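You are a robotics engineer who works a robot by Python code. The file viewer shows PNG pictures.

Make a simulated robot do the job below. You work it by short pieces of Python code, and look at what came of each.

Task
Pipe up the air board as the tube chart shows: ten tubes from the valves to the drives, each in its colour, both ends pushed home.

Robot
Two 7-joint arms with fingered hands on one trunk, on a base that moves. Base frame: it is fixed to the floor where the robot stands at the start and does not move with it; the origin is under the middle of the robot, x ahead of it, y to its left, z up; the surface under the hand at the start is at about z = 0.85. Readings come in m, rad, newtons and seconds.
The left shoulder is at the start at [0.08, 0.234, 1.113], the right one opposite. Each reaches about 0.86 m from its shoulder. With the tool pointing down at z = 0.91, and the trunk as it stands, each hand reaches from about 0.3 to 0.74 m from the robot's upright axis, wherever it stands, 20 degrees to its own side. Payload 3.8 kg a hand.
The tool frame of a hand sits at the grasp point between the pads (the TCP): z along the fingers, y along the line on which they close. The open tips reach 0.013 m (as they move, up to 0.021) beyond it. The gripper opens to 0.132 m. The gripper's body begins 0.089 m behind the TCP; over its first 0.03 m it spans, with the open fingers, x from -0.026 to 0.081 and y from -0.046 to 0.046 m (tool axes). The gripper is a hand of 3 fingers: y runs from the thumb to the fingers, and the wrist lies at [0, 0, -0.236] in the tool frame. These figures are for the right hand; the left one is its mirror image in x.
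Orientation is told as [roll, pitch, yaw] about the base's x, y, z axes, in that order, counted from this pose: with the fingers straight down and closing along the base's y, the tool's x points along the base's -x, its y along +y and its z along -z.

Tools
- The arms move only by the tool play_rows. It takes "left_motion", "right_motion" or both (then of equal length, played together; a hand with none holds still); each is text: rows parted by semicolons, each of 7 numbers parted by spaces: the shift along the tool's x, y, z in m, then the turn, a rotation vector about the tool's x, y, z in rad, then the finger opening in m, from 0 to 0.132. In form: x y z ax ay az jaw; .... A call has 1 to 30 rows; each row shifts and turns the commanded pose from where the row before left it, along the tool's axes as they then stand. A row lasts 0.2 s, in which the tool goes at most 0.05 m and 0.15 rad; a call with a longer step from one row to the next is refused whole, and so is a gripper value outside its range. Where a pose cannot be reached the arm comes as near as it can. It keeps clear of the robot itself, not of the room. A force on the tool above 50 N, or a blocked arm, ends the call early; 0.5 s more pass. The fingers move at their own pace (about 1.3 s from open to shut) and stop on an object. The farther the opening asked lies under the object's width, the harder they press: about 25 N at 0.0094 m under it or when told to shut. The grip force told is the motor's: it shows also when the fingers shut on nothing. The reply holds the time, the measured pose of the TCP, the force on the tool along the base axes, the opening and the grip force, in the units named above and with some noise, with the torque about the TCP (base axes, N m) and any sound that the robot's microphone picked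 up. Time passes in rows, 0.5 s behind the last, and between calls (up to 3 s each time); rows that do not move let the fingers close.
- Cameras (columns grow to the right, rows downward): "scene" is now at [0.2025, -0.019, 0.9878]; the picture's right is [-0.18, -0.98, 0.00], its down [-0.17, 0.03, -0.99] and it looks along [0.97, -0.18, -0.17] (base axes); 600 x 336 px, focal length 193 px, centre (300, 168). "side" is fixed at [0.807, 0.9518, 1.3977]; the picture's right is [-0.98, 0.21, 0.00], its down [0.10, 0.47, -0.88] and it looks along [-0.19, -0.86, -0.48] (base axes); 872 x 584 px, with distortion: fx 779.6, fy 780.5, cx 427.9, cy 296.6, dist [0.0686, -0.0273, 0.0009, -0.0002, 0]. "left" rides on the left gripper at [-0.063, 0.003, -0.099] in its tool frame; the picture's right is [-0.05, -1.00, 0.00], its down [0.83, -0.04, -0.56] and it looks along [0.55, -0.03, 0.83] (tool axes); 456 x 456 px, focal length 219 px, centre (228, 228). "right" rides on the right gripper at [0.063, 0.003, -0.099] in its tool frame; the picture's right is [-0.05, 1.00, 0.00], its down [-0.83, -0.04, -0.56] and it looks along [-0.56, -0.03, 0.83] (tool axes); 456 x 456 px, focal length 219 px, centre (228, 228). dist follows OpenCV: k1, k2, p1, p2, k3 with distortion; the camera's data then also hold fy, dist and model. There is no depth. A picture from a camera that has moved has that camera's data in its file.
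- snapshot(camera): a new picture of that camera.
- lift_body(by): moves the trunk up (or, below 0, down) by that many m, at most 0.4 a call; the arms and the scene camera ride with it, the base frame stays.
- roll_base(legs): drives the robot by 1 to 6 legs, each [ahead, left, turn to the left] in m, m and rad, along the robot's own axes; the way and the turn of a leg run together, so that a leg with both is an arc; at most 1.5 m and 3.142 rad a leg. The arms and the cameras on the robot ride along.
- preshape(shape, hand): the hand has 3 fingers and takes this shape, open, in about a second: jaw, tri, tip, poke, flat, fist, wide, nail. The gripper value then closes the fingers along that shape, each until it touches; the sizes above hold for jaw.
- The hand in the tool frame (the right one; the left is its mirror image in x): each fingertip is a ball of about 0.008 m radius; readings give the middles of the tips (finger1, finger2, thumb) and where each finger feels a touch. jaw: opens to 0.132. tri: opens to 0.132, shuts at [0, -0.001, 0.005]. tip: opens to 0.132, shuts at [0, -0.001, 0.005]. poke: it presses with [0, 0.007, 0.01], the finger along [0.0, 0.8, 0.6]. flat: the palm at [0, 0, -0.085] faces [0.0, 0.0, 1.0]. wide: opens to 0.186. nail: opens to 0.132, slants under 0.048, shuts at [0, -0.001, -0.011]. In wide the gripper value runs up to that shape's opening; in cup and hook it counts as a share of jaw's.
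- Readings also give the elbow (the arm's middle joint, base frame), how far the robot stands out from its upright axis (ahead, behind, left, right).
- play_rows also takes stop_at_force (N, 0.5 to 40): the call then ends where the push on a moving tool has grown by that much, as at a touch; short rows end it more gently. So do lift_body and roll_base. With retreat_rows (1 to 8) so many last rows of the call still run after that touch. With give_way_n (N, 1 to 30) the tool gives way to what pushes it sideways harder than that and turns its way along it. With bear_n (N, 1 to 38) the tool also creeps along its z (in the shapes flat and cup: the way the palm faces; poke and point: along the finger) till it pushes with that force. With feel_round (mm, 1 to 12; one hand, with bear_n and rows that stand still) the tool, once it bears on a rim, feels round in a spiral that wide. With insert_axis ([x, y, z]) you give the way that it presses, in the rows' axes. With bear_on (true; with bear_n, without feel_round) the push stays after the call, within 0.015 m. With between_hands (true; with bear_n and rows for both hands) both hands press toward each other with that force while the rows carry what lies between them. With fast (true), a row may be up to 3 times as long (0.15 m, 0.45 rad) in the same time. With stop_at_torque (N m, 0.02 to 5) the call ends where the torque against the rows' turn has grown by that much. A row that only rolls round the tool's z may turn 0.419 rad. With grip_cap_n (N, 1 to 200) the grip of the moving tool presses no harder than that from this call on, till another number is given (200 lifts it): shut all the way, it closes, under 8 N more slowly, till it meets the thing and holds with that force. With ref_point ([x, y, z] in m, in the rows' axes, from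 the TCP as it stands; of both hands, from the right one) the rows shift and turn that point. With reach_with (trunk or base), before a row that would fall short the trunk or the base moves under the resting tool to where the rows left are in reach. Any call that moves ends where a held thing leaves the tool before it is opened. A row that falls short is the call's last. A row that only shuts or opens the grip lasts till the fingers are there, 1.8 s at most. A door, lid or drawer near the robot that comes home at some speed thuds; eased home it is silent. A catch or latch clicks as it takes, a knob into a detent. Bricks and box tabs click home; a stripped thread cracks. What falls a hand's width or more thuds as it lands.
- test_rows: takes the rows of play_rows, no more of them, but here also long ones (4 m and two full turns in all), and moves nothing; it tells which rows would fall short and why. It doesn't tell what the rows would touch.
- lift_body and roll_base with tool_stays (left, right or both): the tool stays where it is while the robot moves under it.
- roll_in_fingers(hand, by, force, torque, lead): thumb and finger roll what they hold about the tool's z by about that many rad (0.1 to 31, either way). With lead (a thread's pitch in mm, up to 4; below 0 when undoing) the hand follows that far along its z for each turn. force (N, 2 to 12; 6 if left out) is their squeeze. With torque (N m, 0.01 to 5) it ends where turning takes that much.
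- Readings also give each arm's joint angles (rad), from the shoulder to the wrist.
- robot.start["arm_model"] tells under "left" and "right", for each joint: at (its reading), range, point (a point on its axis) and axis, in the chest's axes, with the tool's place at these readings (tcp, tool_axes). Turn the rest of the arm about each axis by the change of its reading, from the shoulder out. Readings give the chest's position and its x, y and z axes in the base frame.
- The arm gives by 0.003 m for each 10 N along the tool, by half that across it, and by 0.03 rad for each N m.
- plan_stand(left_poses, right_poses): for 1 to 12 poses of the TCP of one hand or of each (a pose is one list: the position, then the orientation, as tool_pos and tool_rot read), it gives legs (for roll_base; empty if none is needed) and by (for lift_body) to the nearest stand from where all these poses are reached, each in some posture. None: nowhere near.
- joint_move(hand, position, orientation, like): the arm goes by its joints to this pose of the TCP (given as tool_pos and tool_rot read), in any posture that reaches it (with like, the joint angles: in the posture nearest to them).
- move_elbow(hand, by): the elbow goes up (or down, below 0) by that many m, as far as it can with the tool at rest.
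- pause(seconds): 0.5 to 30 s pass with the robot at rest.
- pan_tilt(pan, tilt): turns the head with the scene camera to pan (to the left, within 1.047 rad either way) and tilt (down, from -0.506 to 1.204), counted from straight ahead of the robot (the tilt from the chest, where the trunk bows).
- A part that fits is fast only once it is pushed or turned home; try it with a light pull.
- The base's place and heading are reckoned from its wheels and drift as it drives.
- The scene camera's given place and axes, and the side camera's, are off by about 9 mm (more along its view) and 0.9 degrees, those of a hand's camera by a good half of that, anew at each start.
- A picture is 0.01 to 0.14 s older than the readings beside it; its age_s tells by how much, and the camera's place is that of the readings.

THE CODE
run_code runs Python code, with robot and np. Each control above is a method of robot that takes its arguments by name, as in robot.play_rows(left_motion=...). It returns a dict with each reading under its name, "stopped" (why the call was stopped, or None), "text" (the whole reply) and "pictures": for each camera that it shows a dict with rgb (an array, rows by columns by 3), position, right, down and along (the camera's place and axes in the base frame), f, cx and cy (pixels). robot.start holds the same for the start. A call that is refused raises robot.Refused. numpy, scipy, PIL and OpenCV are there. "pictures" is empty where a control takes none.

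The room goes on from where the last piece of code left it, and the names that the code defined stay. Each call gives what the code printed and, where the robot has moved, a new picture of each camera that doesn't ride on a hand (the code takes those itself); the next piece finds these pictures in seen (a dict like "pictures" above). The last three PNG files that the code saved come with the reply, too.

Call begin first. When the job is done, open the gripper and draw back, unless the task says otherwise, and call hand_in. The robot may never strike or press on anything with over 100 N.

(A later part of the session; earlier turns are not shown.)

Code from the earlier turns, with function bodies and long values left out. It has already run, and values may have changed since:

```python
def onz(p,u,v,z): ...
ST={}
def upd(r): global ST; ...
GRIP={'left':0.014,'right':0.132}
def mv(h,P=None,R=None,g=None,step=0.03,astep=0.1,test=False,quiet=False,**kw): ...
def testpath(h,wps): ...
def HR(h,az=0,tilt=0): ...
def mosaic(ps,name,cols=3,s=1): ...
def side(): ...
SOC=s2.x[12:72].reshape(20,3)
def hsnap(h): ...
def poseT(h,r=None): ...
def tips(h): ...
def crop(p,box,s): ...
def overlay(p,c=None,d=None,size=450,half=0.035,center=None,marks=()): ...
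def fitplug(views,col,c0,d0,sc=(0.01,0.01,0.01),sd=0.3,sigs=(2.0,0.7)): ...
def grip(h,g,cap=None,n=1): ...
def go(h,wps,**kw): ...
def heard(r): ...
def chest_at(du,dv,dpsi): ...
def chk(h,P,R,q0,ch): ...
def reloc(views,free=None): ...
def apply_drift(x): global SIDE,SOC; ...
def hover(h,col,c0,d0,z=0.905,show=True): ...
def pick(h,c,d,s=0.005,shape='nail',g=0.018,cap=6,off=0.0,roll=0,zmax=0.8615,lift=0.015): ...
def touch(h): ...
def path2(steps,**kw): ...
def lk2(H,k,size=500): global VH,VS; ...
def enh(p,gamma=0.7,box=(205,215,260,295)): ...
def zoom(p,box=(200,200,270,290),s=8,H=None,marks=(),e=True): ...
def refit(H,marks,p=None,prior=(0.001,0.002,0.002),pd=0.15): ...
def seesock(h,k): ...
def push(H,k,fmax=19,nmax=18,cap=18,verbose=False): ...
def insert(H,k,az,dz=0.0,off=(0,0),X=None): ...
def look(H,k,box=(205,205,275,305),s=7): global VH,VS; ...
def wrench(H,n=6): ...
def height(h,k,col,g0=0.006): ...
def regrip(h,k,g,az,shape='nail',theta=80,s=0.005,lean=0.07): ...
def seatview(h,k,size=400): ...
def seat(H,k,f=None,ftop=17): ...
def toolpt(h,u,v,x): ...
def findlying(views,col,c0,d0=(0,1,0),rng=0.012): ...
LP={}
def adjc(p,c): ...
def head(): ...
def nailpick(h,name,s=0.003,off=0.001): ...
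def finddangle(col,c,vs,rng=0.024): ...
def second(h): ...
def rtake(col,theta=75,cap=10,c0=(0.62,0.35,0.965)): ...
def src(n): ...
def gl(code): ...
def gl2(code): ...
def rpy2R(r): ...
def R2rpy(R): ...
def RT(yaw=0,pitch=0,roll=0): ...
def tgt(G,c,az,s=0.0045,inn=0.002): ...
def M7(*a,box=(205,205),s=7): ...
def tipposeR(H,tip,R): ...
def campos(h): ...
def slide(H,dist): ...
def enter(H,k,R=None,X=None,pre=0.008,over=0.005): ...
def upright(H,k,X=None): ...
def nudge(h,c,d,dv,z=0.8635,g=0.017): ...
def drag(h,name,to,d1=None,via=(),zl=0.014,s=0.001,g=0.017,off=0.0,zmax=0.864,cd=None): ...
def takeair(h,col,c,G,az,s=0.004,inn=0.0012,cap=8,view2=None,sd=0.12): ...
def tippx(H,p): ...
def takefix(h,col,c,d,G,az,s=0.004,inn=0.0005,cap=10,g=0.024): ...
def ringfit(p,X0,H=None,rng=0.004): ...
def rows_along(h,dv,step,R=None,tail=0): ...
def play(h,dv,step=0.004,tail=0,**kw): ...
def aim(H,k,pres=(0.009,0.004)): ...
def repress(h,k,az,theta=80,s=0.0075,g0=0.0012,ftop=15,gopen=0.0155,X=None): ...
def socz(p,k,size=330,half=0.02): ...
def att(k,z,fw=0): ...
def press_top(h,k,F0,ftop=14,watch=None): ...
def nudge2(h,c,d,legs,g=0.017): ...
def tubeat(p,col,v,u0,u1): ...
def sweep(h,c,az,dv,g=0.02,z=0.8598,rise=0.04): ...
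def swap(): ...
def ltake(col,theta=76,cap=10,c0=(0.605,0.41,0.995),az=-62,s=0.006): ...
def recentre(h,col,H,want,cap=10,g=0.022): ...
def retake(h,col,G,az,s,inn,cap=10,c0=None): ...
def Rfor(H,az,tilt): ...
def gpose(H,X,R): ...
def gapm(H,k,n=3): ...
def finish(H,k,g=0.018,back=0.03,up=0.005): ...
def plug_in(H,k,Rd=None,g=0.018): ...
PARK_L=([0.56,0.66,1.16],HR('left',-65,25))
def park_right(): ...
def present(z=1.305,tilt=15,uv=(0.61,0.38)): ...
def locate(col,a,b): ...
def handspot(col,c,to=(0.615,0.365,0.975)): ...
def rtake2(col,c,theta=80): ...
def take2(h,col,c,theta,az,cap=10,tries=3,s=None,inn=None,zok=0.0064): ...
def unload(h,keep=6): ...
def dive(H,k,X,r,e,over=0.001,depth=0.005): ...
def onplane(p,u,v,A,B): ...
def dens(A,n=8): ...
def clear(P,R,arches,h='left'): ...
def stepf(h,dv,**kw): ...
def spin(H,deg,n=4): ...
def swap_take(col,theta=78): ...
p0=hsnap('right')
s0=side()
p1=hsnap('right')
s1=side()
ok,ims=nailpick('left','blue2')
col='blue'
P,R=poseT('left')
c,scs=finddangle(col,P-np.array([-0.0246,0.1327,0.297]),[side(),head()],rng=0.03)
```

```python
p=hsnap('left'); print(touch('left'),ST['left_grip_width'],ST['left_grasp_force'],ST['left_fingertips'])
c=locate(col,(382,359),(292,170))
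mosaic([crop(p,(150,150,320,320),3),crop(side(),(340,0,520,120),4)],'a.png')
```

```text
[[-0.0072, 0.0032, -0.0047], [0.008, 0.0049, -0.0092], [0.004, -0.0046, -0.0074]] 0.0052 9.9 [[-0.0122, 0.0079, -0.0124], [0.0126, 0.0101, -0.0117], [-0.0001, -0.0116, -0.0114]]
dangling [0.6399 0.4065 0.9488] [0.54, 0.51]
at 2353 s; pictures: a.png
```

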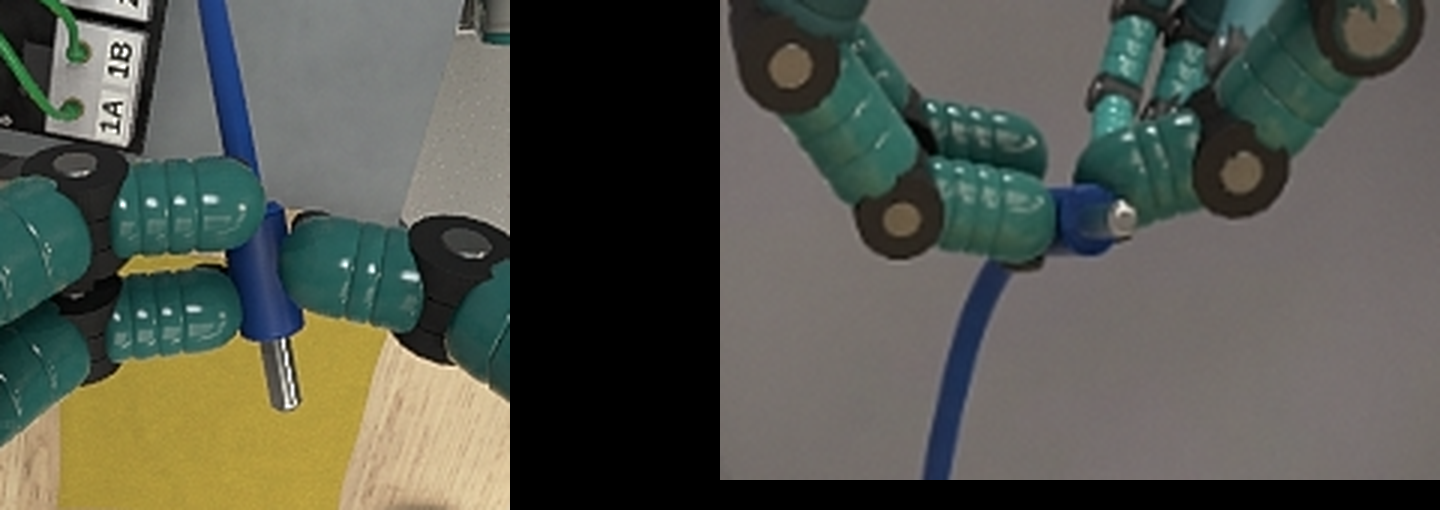

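```python
wps=[((0.56,0.40,1.225),HR('left',-85,0)),((0.55,0.33,1.18),HR('left',-88,-5)),((0.54,0.38,1.08),HR('left',-88,-3)),((0.54,0.46,0.96),HR('left',-88,0)),((0.54,0.50,0.885),HR('left',-88,0))]
r=go('left',wps,step=0.035,astep=0.1); print(touch('left'),heard(ST))
mosaic([crop(hsnap('left'),(150,150,320,320),3)],'a.png')
```

```text
left T-pos [0.5402 0.4971 0.8856] z [-0.007 -0.006 -1.   ] x [-0.038  0.999 -0.005] F [-0.  -0.3  0.8] w 0.0037 gf 9.9 q [1.557, 1.004, -1.555, 1.918, -1.587, 1.255, -2.066] elbow [0.374 0.727 1.215] stop None
[[-0.0069, 0.0021, -0.0059], [0.0092, 0.0048, -0.0076], [0.0047, -0.0052, -0.0067]] []
at 2358 s; pictures: scene, side, a.png
```

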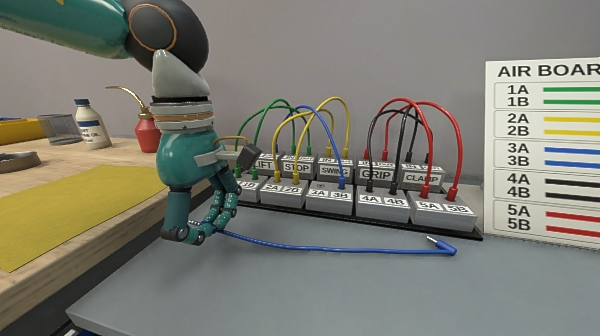

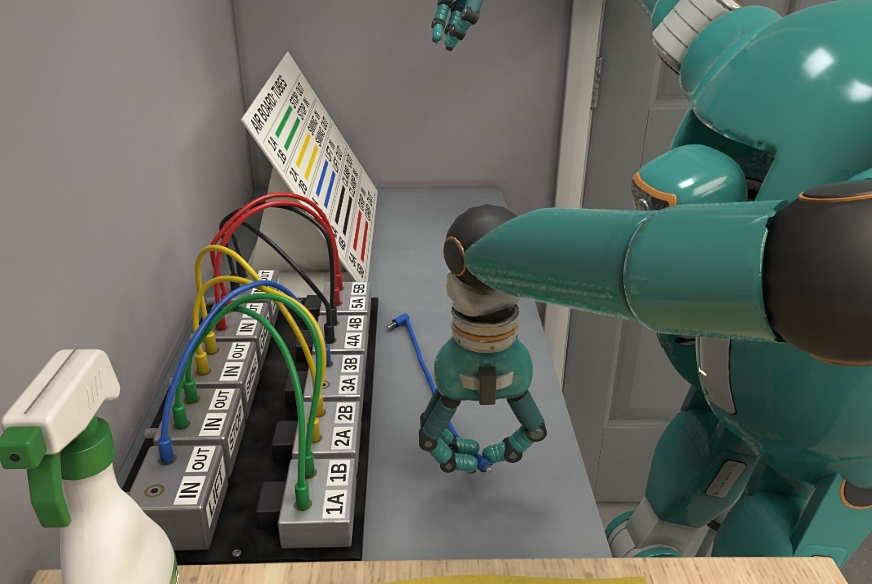

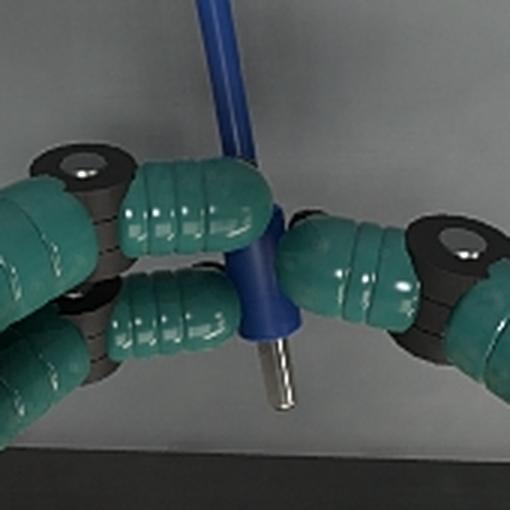

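```python
P,R=poseT('left'); r=mv('left',P+[0,0.012,-0.033],R,step=0.004,stop_at_force=2.5); print(tips('left')[:,2],touch('left'))
grip('left',0.026,200,4); P,R=poseT('left'); mv('left',P+[0,0,0.045],R,step=0.01); upd(robot.pause(seconds=1.5))
p=hsnap('left'); s_=side(); h_=head()
mosaic([p['rgb'],crop(s_,(360,290,460,390),4.5),crop(h_,(400,205,480,285),5.6)],'a.png')
```

```text
left T-pos [0.5397 0.5087 0.8523] z [-0.007 -0.005 -1.   ] x [-0.036  0.999 -0.005] F [ 0.2 -1.   0.1] w 0.0037 gf 9.6 q [1.496, 0.998, -1.581, 1.892, -1.646, 1.208, -2.087] elbow [0.371 0.732 1.197] stop None
[0.8643 0.8633 0.8648] [[-0.0072, 0.0012, -0.0077], [0.0093, 0.0046, -0.0077], [0.0032, -0.0053, -0.0065]]
  grip left w 0.0277 gf 0.0 touch [[-0.006, 0.0197, -0.0052], None, None] tips [[-0.0118, 0.0222, -0.0103], [0.0119, 0.0221, -0.0114], [-0.0001, -0.0225, -0.0126]]
left T-pos [0.5397 0.5088 0.8966] z [-0.005 -0.004 -1.   ] x [-0.036  0.999 -0.004] F [ 0.7 -0.3  0.7] w 0.0259 gf 0.0 q [1.56, 1.045, -1.534, 1.934, -1.569, 1.276, -2.096] elbow [0.365 0.735 1.223] stop None
at 2365 s; pictures: scene, side, a.png
```

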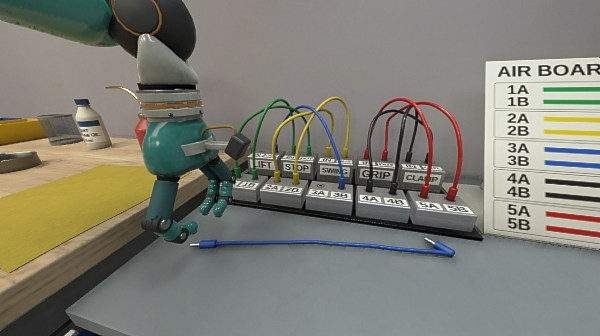

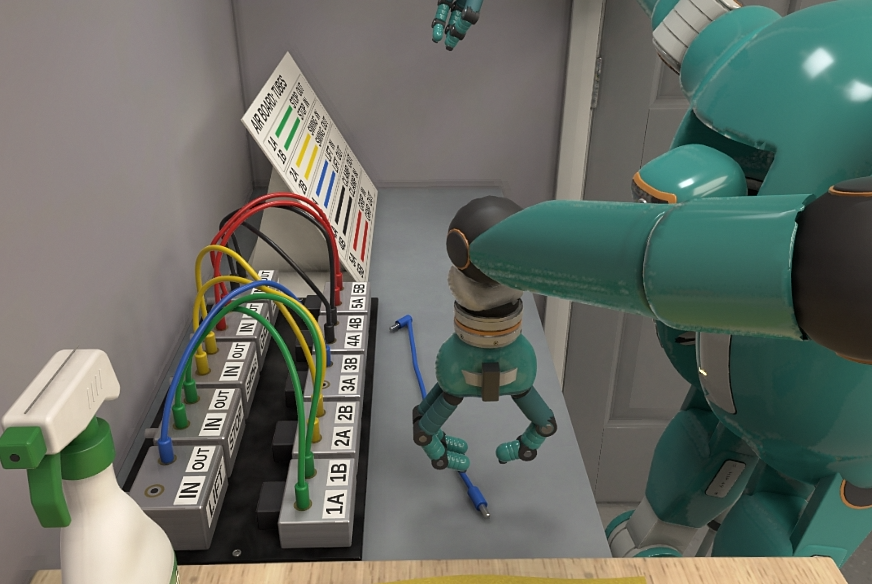

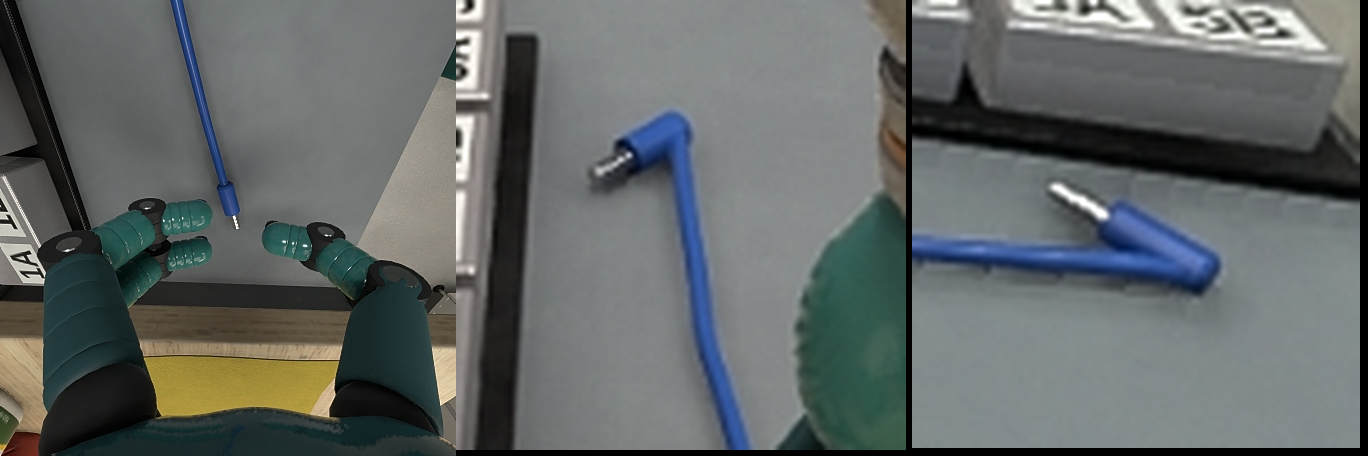

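```python
c1,d1,scs=fitplug([p],'blue',onz(p,227,197,0.856),np.array([-0.2,1,0]),sc=(0.01,0.01,0),sd=(0.3,0)); print(c1,d1,scs); LP['blue2']=('blue',c1,d1)
cf=onz(s_,401,321,0.856); print(cf)
r=go('left',[((0.56,0.40,0.96),HR('left',-88,0)),((0.575,0.21,0.925),HR('left',-88,0))],step=0.025); upd(robot.pause(seconds=0.6))
p2=hsnap('left'); mosaic([p2['rgb'],overlay(p2,cf,None,456,0.05)],'a.png')
```

```text
[0.5431 0.5125 0.856 ] [-0.3381  0.9411  0.    ] [0.52]
[0.6275 0.1685 0.856 ]
left T-pos [0.5736 0.2102 0.9258] z [-0.  0. -1.] x [-0.036  0.999  0.   ] F [ 0.1 -0.2  0.2] w 0.0259 gf 0.0 q [1.791, 0.211, -1.471, 1.363, -1.468, 1.384, -1.806] elbow [0.468 0.484 1.214] stop None
at 2369 s; pictures: scene, side, a.png
```

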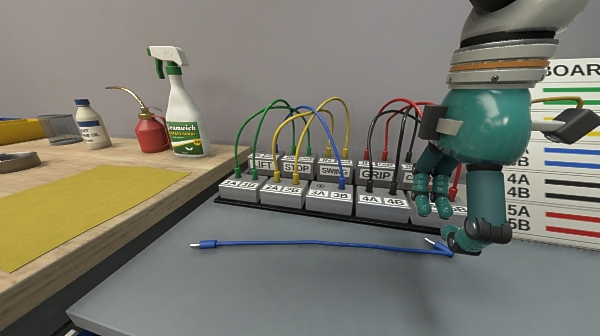

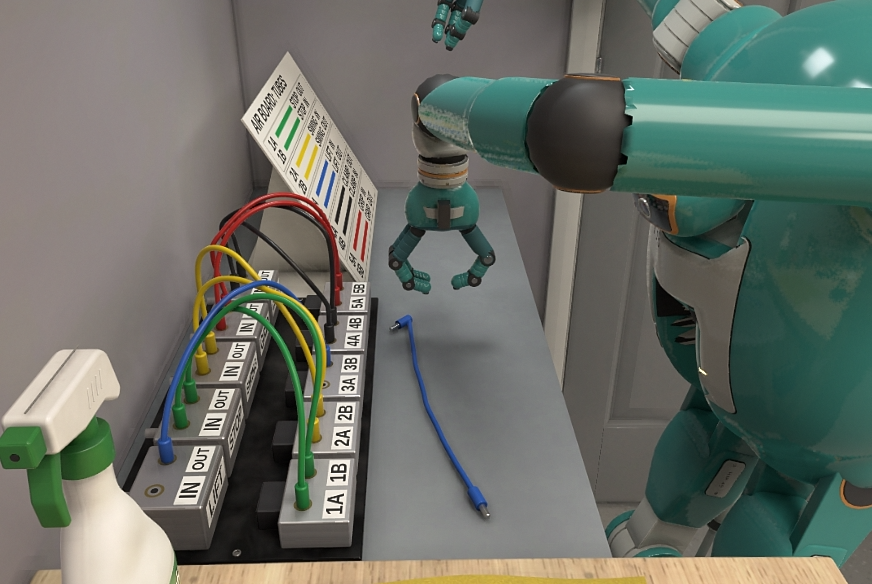

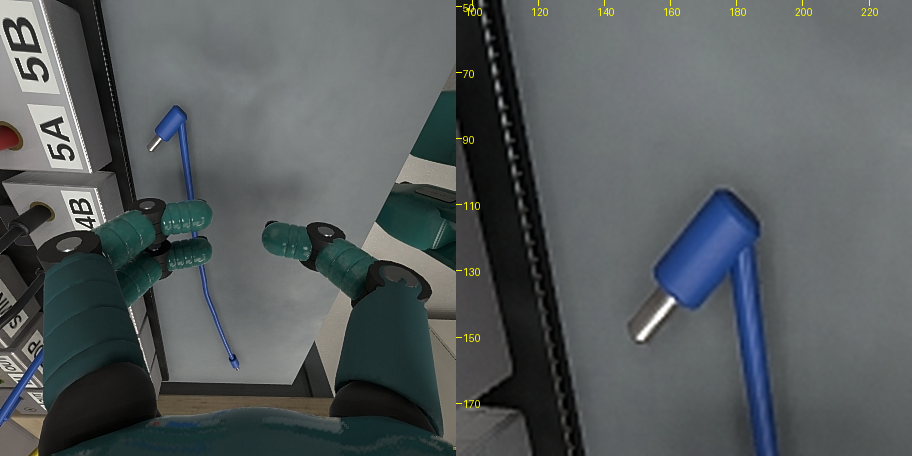

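```python
r=go('left',[((0.56,0.40,0.96),HR('left',-80,0))],step=0.025)
ok,ims=nailpick('left','blue2',s=0.0015); print(ok,ST['left_grasp_force']); mosaic(ims,'a.png')
```

```text
left T-pos [0.5621 0.3991 0.9617] z [ 0.004  0.002 -1.   ] x [-0.162  0.987  0.001] F [ 0.3 -0.  -0.5] w 0.0259 gf 0.0 q [1.74, 0.785, -1.473, 1.819, -1.447, 1.384, -1.798] elbow [0.424 0.658 1.252] stop None
left T-pos [0.5454 0.5024 0.8904] z [-0.001 -0.005 -1.   ] x [-0.341  0.94  -0.004] F [ 0.2 -0.7  0.1] w 0.0259 gf 0.0 q [1.567, 1.011, -1.566, 1.904, -1.574, 1.246, -1.778] elbow [0.371 0.728 1.219] stop None
plug [0.5422 0.5132 0.856 ] [-0.3439  0.939   0.    ] [0.53]
  above: err [ 0.0001 -0.0014]
  down True tips z [0.8584 0.8578 0.8587] [None, None, [-0.0004, -0.0182, -0.0031]]
  shut 0.0096 6.4 [[-0.0099, 0.0086, -0.0081], [0.0113, 0.0078, -0.009], [0.0007, -0.0073, -0.0111]] [0.8582 0.8565 0.8591]
  lifted 0.0086 4.2 [[-0.0097, 0.0064, -0.0117], [0.0103, 0.0047, -0.0103], [-0.0001, -0.0068, -0.0095]]
  grip left w 0.0072 gf 9.6 touch [[-0.0091, 0.0061, -0.01], [0.0111, 0.0046, -0.0111], [0.0002, -0.0057, -0.0101]] tips [[-0.012, 0.0112, -0.011], [0.0119, 0.011, -0.0112], [0.0, -0.0137, -0.0121]]
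True 9.6
at 2382 s; pictures: scene, side, a.png
```

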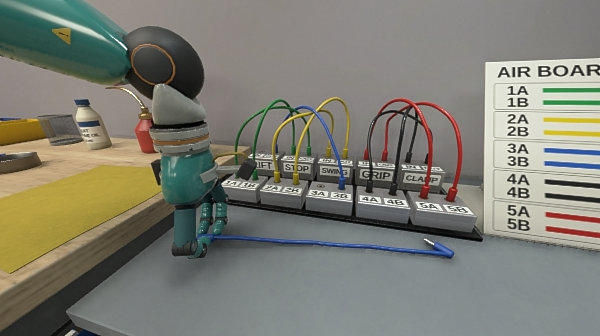

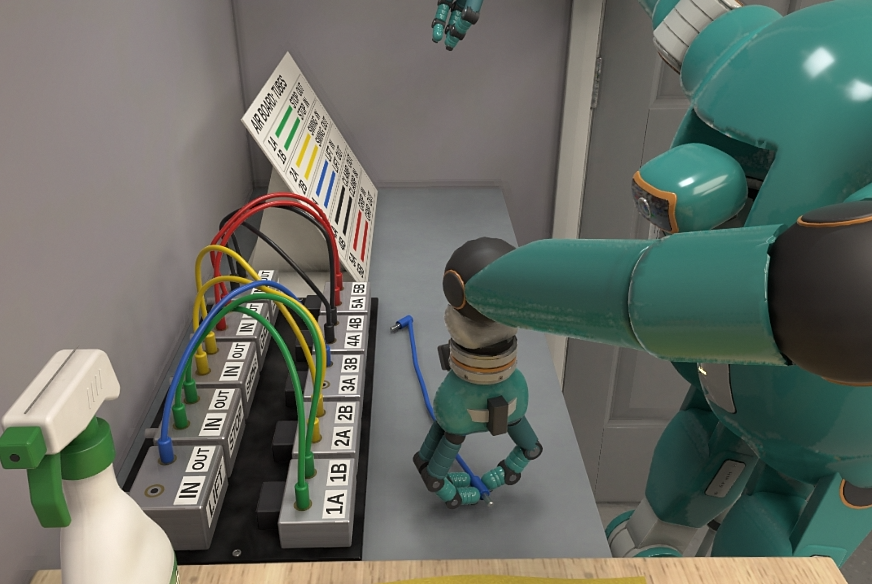

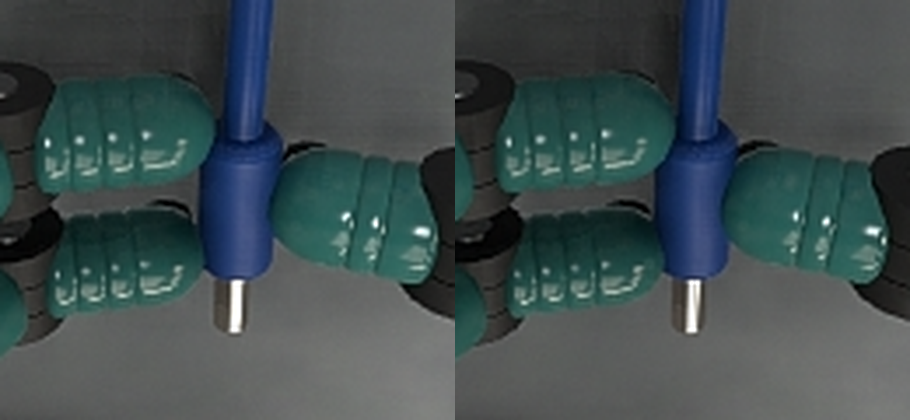

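```python
grip('left',0,19,5)
P,R=poseT('left')
for tl in (0,5,10,15): print(tl,testpath('left',[((0.55,0.49,1.07),HR('left',-76,0)),((0.585,0.48,1.26),HR('left',-80,tl))]).split('\n')[0][:200])
for wp in [(P+[0,0,0.09],R),((0.55,0.50,1.07),HR('left',-78,0)),((0.56,0.48,1.19),HR('left',-84,4))]:
    r=go('left',[wp],step=0.018)
    if r is None or r['stopped']: break
print(touch('left'),heard(ST))
```

```text
grip left w 0.0064 gf 13.4 touch [[-0.0102, 0.0061, -0.0105], [0.0107, 0.0051, -0.0096], [0.0, -0.0062, -0.0106]] tips [[-0.012, 0.0112, -0.011], [0.0119, 0.011, -0.0112], [0.0, -0.0137, -0.0121]]
0 every row is in reach
5 every row is in reach
10 every row is in reach
15 every row is in reach
left T-pos [0.5421 0.5108 0.9519] z [-0.001  0.005 -1.   ] x [-0.341  0.94   0.005] F [-0.7 -0.6 -0.5] w 0.0064 gf 13.4 q [1.642, 1.086, -1.487, 1.944, -1.473, 1.358, -1.806] elbow [0.357 0.737 1.249] stop None
left T-pos [0.5493 0.501  1.0696] z [ 0.003 -0.004 -1.   ] x [-0.213  0.977 -0.005] F [-0.8  0.  -0.5] w 0.006 gf 13.2 q [1.824, 1.11, -1.367, 1.864, -1.262, 1.555, -1.983] elbow [0.354 0.729 1.3  ] stop None
left T-pos [0.5606 0.4798 1.1891] z [ 0.007 -0.064 -0.998] x [-0.107  0.992 -0.064] F [0.1 0.1 0.1] w 0.006 gf 13.0 q [2.016, 1.056, -1.283, 1.628, -1.079, 1.742, -2.152] elbow [0.354 0.698 1.345] stop None
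[[-0.0081, 0.0055, -0.0081], [0.011, 0.0046, -0.0116], [0.0005, -0.0056, -0.0095]] []
at 2388 s; pictures: scene, side
```

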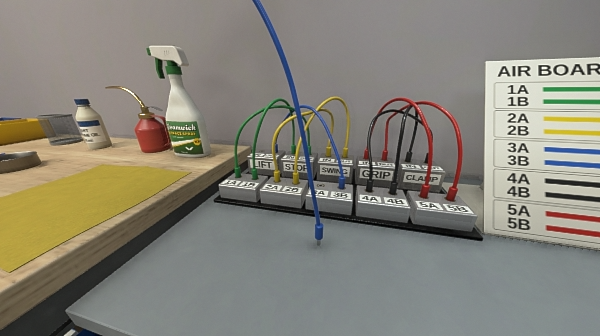

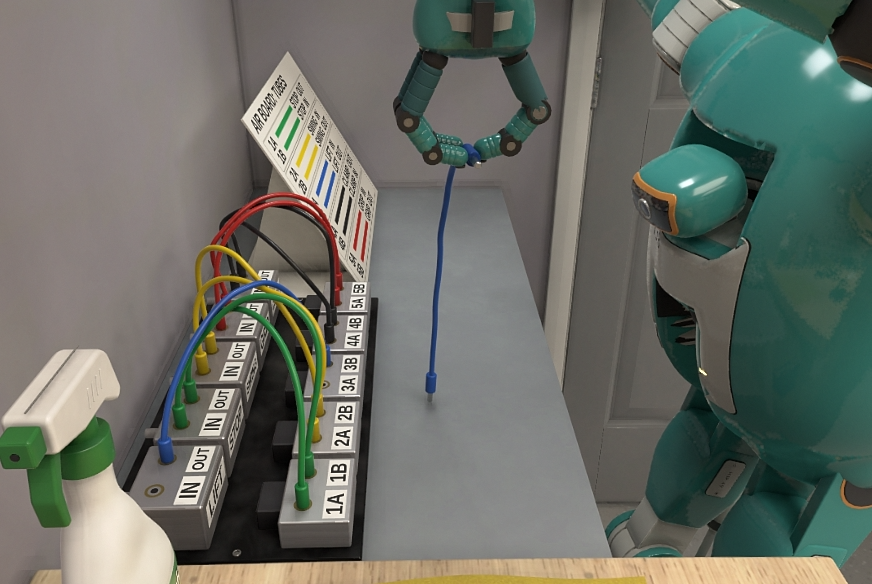

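```python
c=locate(col,(431,382),(319,231)); print(touch('left'))
P,R=poseT('left'); r=go('left',[(P+np.array([0.62,0.368,0.975])-c,HR('left',-84,3))],step=0.012)
GRIP['right']=0.034; r=go('right',[([0.60,0.18,1.06],HR('right',55,50))],grip_cap_n=200); upd(robot.pause(seconds=1))
c,scs=finddangle(col,np.array([0.62,0.368,0.975]),[side(),head()],rng=0.018); print(touch('left'))
if min(scs)>0.3:
    HB,ims=take2('right',col,c,75,60); print(HB is not None,touch('right'),touch('left')); mosaic(ims,'a.png',cols=4)
```

```text
dangling [0.5835 0.3556 0.8792] [0.54, 0.55]
[[-0.0081, 0.0055, -0.0081], [0.011, 0.0046, -0.0116], [0.0005, -0.0056, -0.0095]]
left T-pos [0.5971 0.4923 1.2856] z [ 0.007 -0.053 -0.999] x [-0.1    0.994 -0.053] F [-0.8  0.  -0.4] w 0.006 gf 13.4 q [2.213, 0.911, -1.389, 1.168, -1.033, 1.925, -2.395] elbow [0.36  0.645 1.394] stop None
right T-pos [0.6006 0.18   1.0598] z [ 0.441  0.628 -0.641] x [0.371 0.523 0.768] F [-0.6 -0.8 -0.4] w 0.0333 gf 0.1 q [1.881, 1.681, -1.831, 2.463, -2.04, 0.456, -0.822] elbow [ 0.389 -0.231  1.306] stop None
dangling [0.6179 0.372  0.9733] [0.55, 0.56]
[[-0.0081, 0.0054, -0.0079], [0.011, 0.0048, -0.0112], [0.0012, -0.0062, -0.0095]]
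right T-pos [0.5995 0.3374 1.0089] z [ 0.48   0.838 -0.26 ] x [0.126 0.228 0.966] F [-0.3 -0.2  0.2] w 0.0333 gf 0.2 q [0.705, 0.92, -0.838, 2.318, -2.862, 0.653, -0.77] elbow [ 0.443 -0.152  1.026] stop None
dangling [0.6182 0.3739 0.9743] [0.42, 0.38, 0.55]
   [0.6181 0.3736 0.974 ] [ 0.0123  0.0757 -0.9971] [0.42, 0.44, 0.52]
right T-pos [0.6158 0.3699 0.9784] z [ 0.489  0.851 -0.191] x [0.122 0.15  0.981] F [-0.4 -0.6 -0.8] w 0.0333 gf 0.0 q [0.527, 0.639, -0.695, 2.15, -2.789, 0.583, -1.115] elbow [ 0.4   -0.1    0.942] stop None
  grip right w 0.0245 gf 0.1 touch None tips [[0.0125, 0.0204, 0.0054], [-0.0116, 0.0218, 0.0048], [0.0003, -0.0208, 0.0044]]
   in tool [-0.0028  0.0002  0.0052] want [-0.0039 -0.001   0.0047] [0.41]
   in tool [-0.0049 -0.0005  0.0056] want [-0.0039 -0.001   0.0047] [0.43]
  grip right w 0.0035 gf 3.0 touch [[0.0073, 0.0015, 0.0058], [-0.0123, 0.0046, 0.0059], [0.0003, -0.009, 0.0052]] tips [[0.0123, 0.0063, 0.005], [-0.0121, 0.0112, 0.0054], [-0.0002, -0.0136, 0.0049]]
  grip right w 0.0022 gf 7.5 touch [[0.0069, 0.0022, 0.0062], [-0.0125, 0.0042, 0.0052], [0.0004, -0.0083, 0.0046]] tips [[0.0115, 0.0054, 0.006], [-0.0121, 0.0112, 0.0054], [-0.0001, -0.0127, 0.0053]]
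True [[0.007, 0.0024, 0.0062], [-0.0124, 0.0038, 0.0058], [-0.0001, -0.0086, 0.0049]] [[-0.0088, 0.0053, -0.0068], [0.0109, 0.0059, -0.0107], [0.0009, -0.0058, -0.0092]]
at 2410 s; pictures: scene, side, a.png
```

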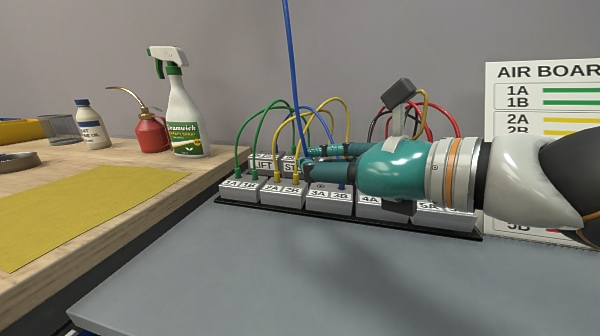

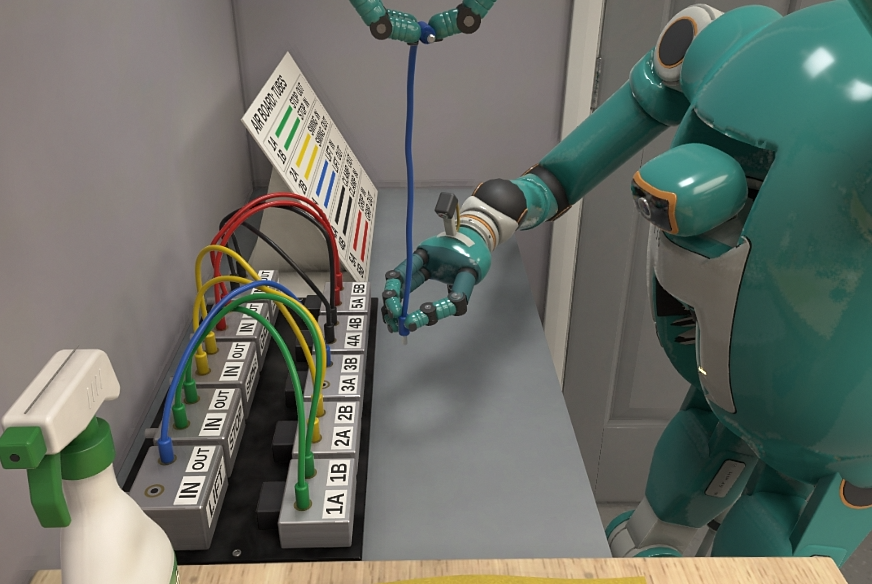

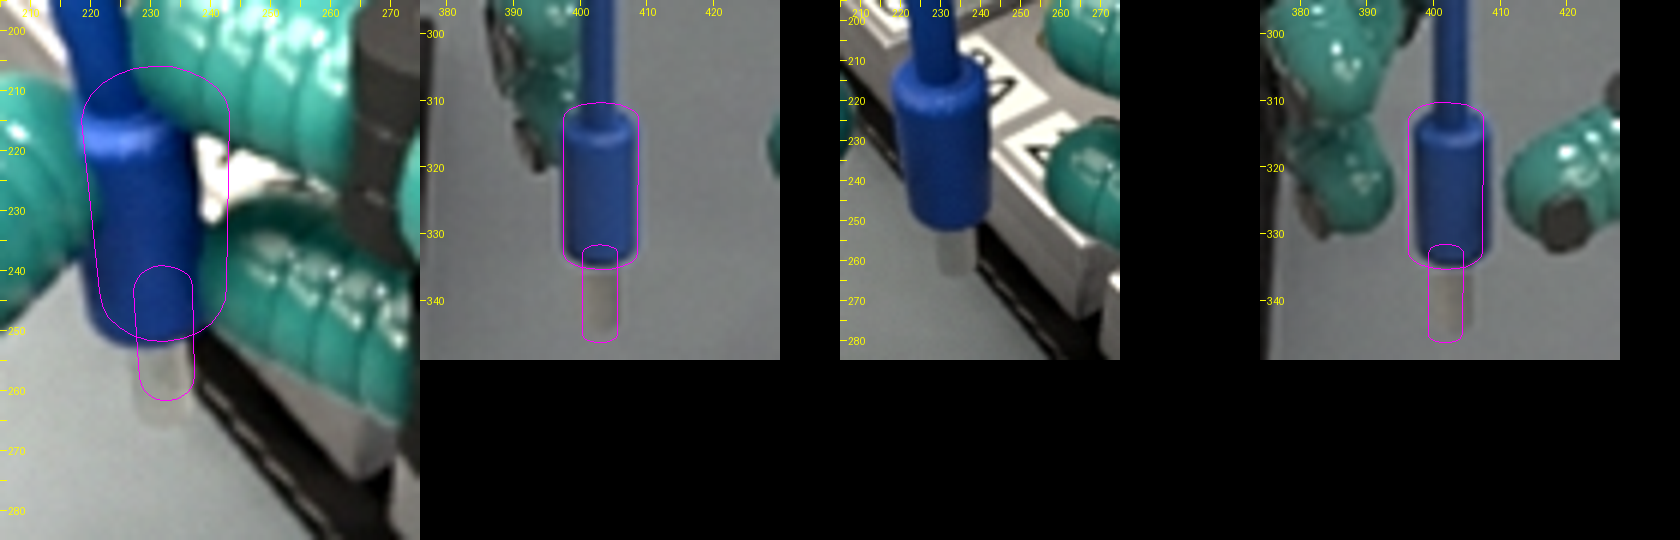

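```python
HB,ims=take2('right',col,np.array([0.6181,0.3736,0.9735]),75,60,s=0.003,tries=1); print(HB is not None,touch('right'),touch('left'),ST['right_grasp_force']); mosaic(ims,'a.png',cols=4)
```

```text
grip right w 0.0345 gf 0.1 touch None tips [[0.012, 0.0249, 0.0054], [-0.0118, 0.0254, 0.0049], [0.0009, -0.0256, 0.0043]]
right T-pos [0.5993 0.3405 1.0059] z [ 0.49   0.835 -0.25 ] x [0.122 0.218 0.968] F [-0.2 -0.2 -0.8] w 0.0345 gf 0.2 q [0.503, 0.696, -0.599, 2.306, -2.676, 0.757, -1.178] elbow [ 0.399 -0.122  0.954] stop None
dangling [0.6215 0.3676 0.9767] [0.45, 0.43, 0.53]
   [0.6215 0.3675 0.9763] [ 0.0443  0.0519 -0.9977] [0.49, 0.47, 0.49]
right T-pos [0.6208 0.3646 0.9803] z [ 0.49   0.85  -0.194] x [0.083 0.175 0.981] F [0.4 0.4 0. ] w 0.0345 gf 0.0 q [0.457, 0.555, -0.585, 2.143, -2.649, 0.635, -1.379] elbow [ 0.38  -0.089  0.923] stop None
  grip right w 0.0246 gf 0.0 touch None tips [[0.0119, 0.0199, 0.0051], [-0.0118, 0.0203, 0.0049], [0.0, -0.0196, 0.0041]]
   in tool [-0.0037 -0.0008  0.0033] want [-0.0029 -0.001   0.0045] [0.43]
   in tool [-0.0033 -0.0015  0.004 ] want [-0.0029 -0.001   0.0045] [0.43]
  grip right w 0.0063 gf 2.7 touch [[0.0065, 0.0037, 0.0058], [-0.0109, 0.0046, 0.0054], [-0.0005, -0.0075, 0.005]] tips [[0.0121, 0.0093, 0.0052], [-0.0126, 0.0121, 0.0063], [-0.0003, -0.0136, 0.0038]]
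  grip right w 0.0061 gf 6.9 touch [[0.007, 0.0053, 0.0049], [-0.0109, 0.0057, 0.0049], [0.0007, -0.0073, 0.0049]] tips [[0.0123, 0.0094, 0.0048], [-0.0119, 0.0109, 0.0048], [0.0003, -0.0127, 0.0043]]
True [[0.0072, 0.0049, 0.006], [-0.0106, 0.0055, 0.0053], [0.0003, -0.0068, 0.0042]] [[-0.0075, 0.0054, -0.0072], [0.011, 0.0051, -0.0111], [0.0012, -0.006, -0.0101]] 6.3
at 2425 s; pictures: scene, side, a.png
```

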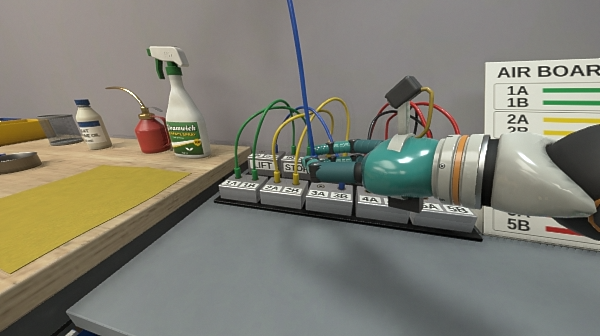

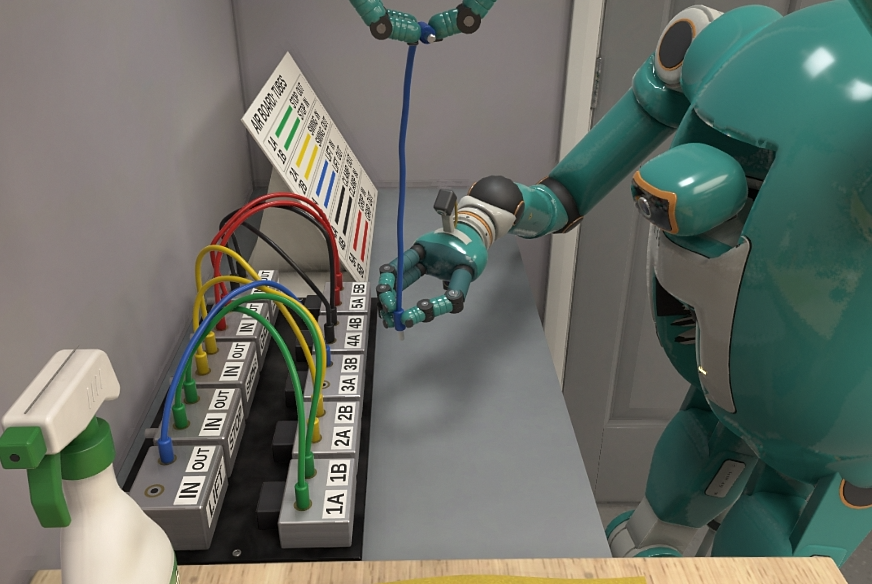

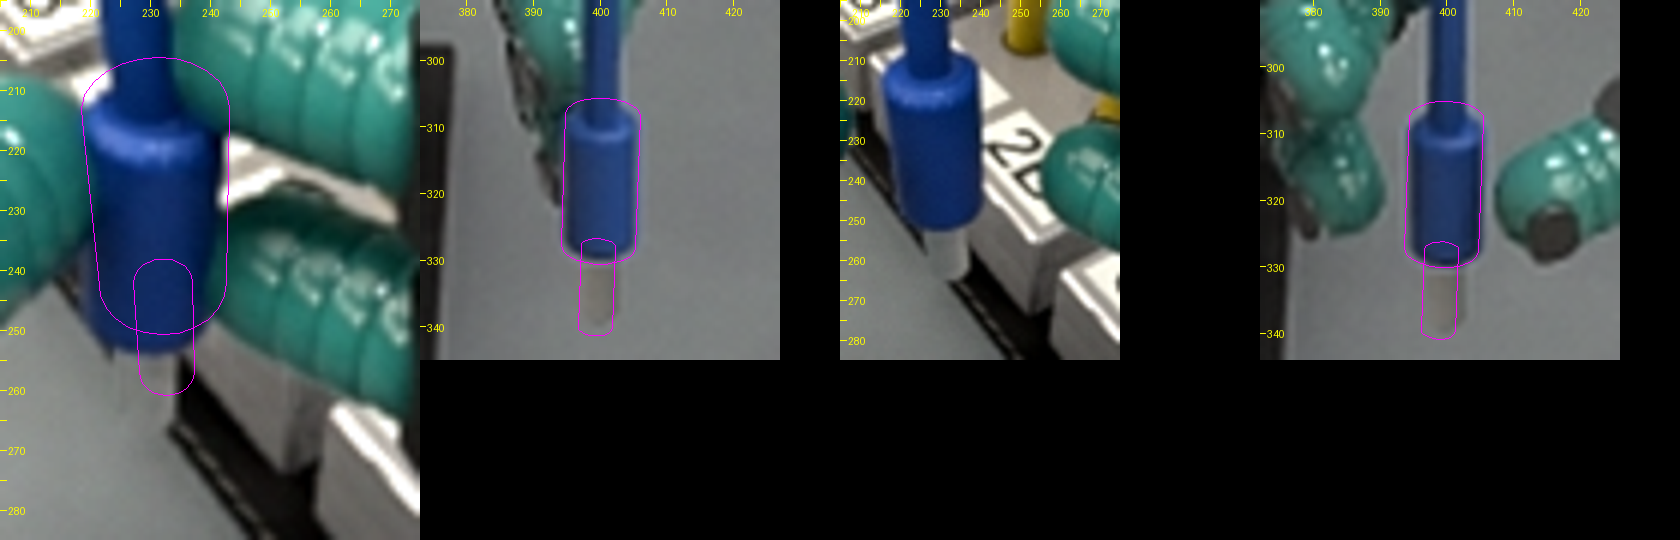

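```python
grip('right',0,14.5,5); print(touch('right'))
def swap_take(col,theta=78,cap=10):
    if not swap(): return None,[]
    upd(robot.pause(seconds=3)); vs=[hsnap('left'),head()]; c,scs=finddangle(col,np.array([0.625,0.43,1.005]),vs,rng=0.042)
    if min(scs)<0.2: return None,[overlay(p,c,np.array([0,0,-1.]),400,0.06) for p in vs]
    return take2('left',col,c,theta,-62,cap=cap)
if ST['right_grasp_force']>8.5 and all(x is not None and x[2]<0.0068 for x in touch('right')):
    HA,ims=swap_take(col,theta=73,cap=13); print(HA is not None,touch('right'),touch('left'),ST['left_grasp_force'],ST['right_grasp_force']); mosaic(ims,'a.png',cols=4)
```

```text
grip right w 0.0063 gf 10.1 touch [[0.0062, 0.0048, 0.005], [-0.0109, 0.0052, 0.0045], [0.0, -0.0059, 0.0036]] tips [[0.0123, 0.0094, 0.0048], [-0.0119, 0.0109, 0.0048], [0.0003, -0.0127, 0.0043]]
[[0.0062, 0.0048, 0.005], [-0.0109, 0.0052, 0.0045], [0.0, -0.0059, 0.0036]]
left T-pos [0.6209 0.4407 1.03  ] z [ 0.366 -0.79  -0.493] x [-0.209  0.446 -0.87 ] F [ 0.4  0.2 -0.2] w 0.0056 gf 13.2 q [1.3, 1.281, -1.255, 1.876, -0.754, 0.541, -2.56] elbow [0.288 0.788 1.199] stop None
right T-pos [0.6008 0.2806 1.2889] z [ 0.098  0.363 -0.927] x [0.226 0.899 0.376] F [-0.5  0.9 -1.1] w 0.0051 gf 9.9 q [1.906, 0.918, -0.794, 1.555, -1.229, 1.799, -1.454] elbow [ 0.525 -0.037  1.329] stop None
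[[-0.0075, 0.0053, -0.0055], [0.011, 0.0042, -0.0118], [0.0007, -0.006, -0.0095]] [[0.0058, 0.0056, 0.0048], [-0.0115, 0.0048, 0.0049], [-0.0007, -0.0063, 0.0042]]
  grip left w 0.0398 gf 0.1 touch None tips [[-0.0106, 0.0281, -0.0105], [0.0117, 0.0265, -0.011], [0.0002, -0.0293, -0.0117]]
left T-pos [0.5939 0.496  1.0644] z [ 0.368 -0.789 -0.493] x [-0.208  0.447 -0.87 ] F [-0.2  0.7 -0.2] w 0.0398 gf 0.0 q [1.222, 1.449, -1.126, 1.902, -0.634, 0.682, -2.655] elbow [0.241 0.809 1.215] stop None
  grip left w 0.0348 gf 0.0 touch None tips [[-0.0122, 0.0253, 0.0048], [0.0125, 0.026, 0.0044], [0.0001, -0.0273, 0.0044]]
[[0.0054, 0.006, 0.0057], [-0.0104, 0.0045, 0.0047], [-0.0015, -0.0059, 0.0041]]
dangling [0.6225 0.4285 0.9992] [0.51, 0.55]
left T-pos [0.6067 0.4625 1.0373] z [ 0.451 -0.843 -0.293] x [-0.136  0.26  -0.956] F [0.4 0.3 1. ] w 0.0337 gf 0.0 q [0.939, 1.316, -0.944, 1.927, -0.55, 0.487, -2.852] elbow [0.241 0.806 1.148] stop None
dangling [0.6219 0.4284 0.9992] [0.43, 0.49, 0.55]
   [0.622  0.4284 0.9991] [ 0.0409  0.0127 -0.9991] [0.48, 0.5, 0.55]
left T-pos [0.6207 0.431  1.0051] z [ 0.457 -0.842 -0.286] x [-0.1    0.271 -0.957] F [ 0.5  1.  -0.8] w 0.0337 gf 0.1 q [0.838, 1.138, -0.846, 1.883, -0.853, 0.482, -2.704] elbow [0.258 0.787 1.092] stop None
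  grip left w 0.0239 gf 0.0 touch None tips [[-0.0123, 0.0189, 0.0048], [0.0119, 0.0183, 0.004], [-0.0006, -0.0194, 0.0046]]
   in tool [ 0.0048 -0.0004  0.0058] want [ 0.0048 -0.001   0.0046] [0.49]
   in tool [ 0.0053 -0.0013  0.0044] want [ 0.0048 -0.001   0.0046] [0.51]
  grip left w 0.0058 gf 2.9 touch [[-0.0061, 0.0048, 0.0045], [0.0116, 0.0062, 0.0047], [-0.0001, -0.0057, 0.0033]] tips [[-0.0115, 0.0093, 0.0048], [0.0128, 0.0132, 0.0059], [0.0002, -0.013, 0.0041]]
  grip left w 0.0049 gf 8.7 touch [[-0.0054, 0.004, 0.004], [0.0112, 0.0059, 0.0049], [-0.0004, -0.0058, 0.0024]] tips [[-0.0124, 0.0079, 0.0059], [0.0123, 0.0125, 0.0049], [-0.0001, -0.0112, 0.0037]]
True [[0.0055, 0.0056, 0.0062], [-0.011, 0.0047, 0.0051], [-0.0015, -0.0056, 0.0048]] [[-0.006, 0.0047, 0.0042], [0.011, 0.0057, 0.0047], [0.0003, -0.0058, 0.0034]] 9.3 9.8
at 2457 s; pictures: scene, side, a.png
```

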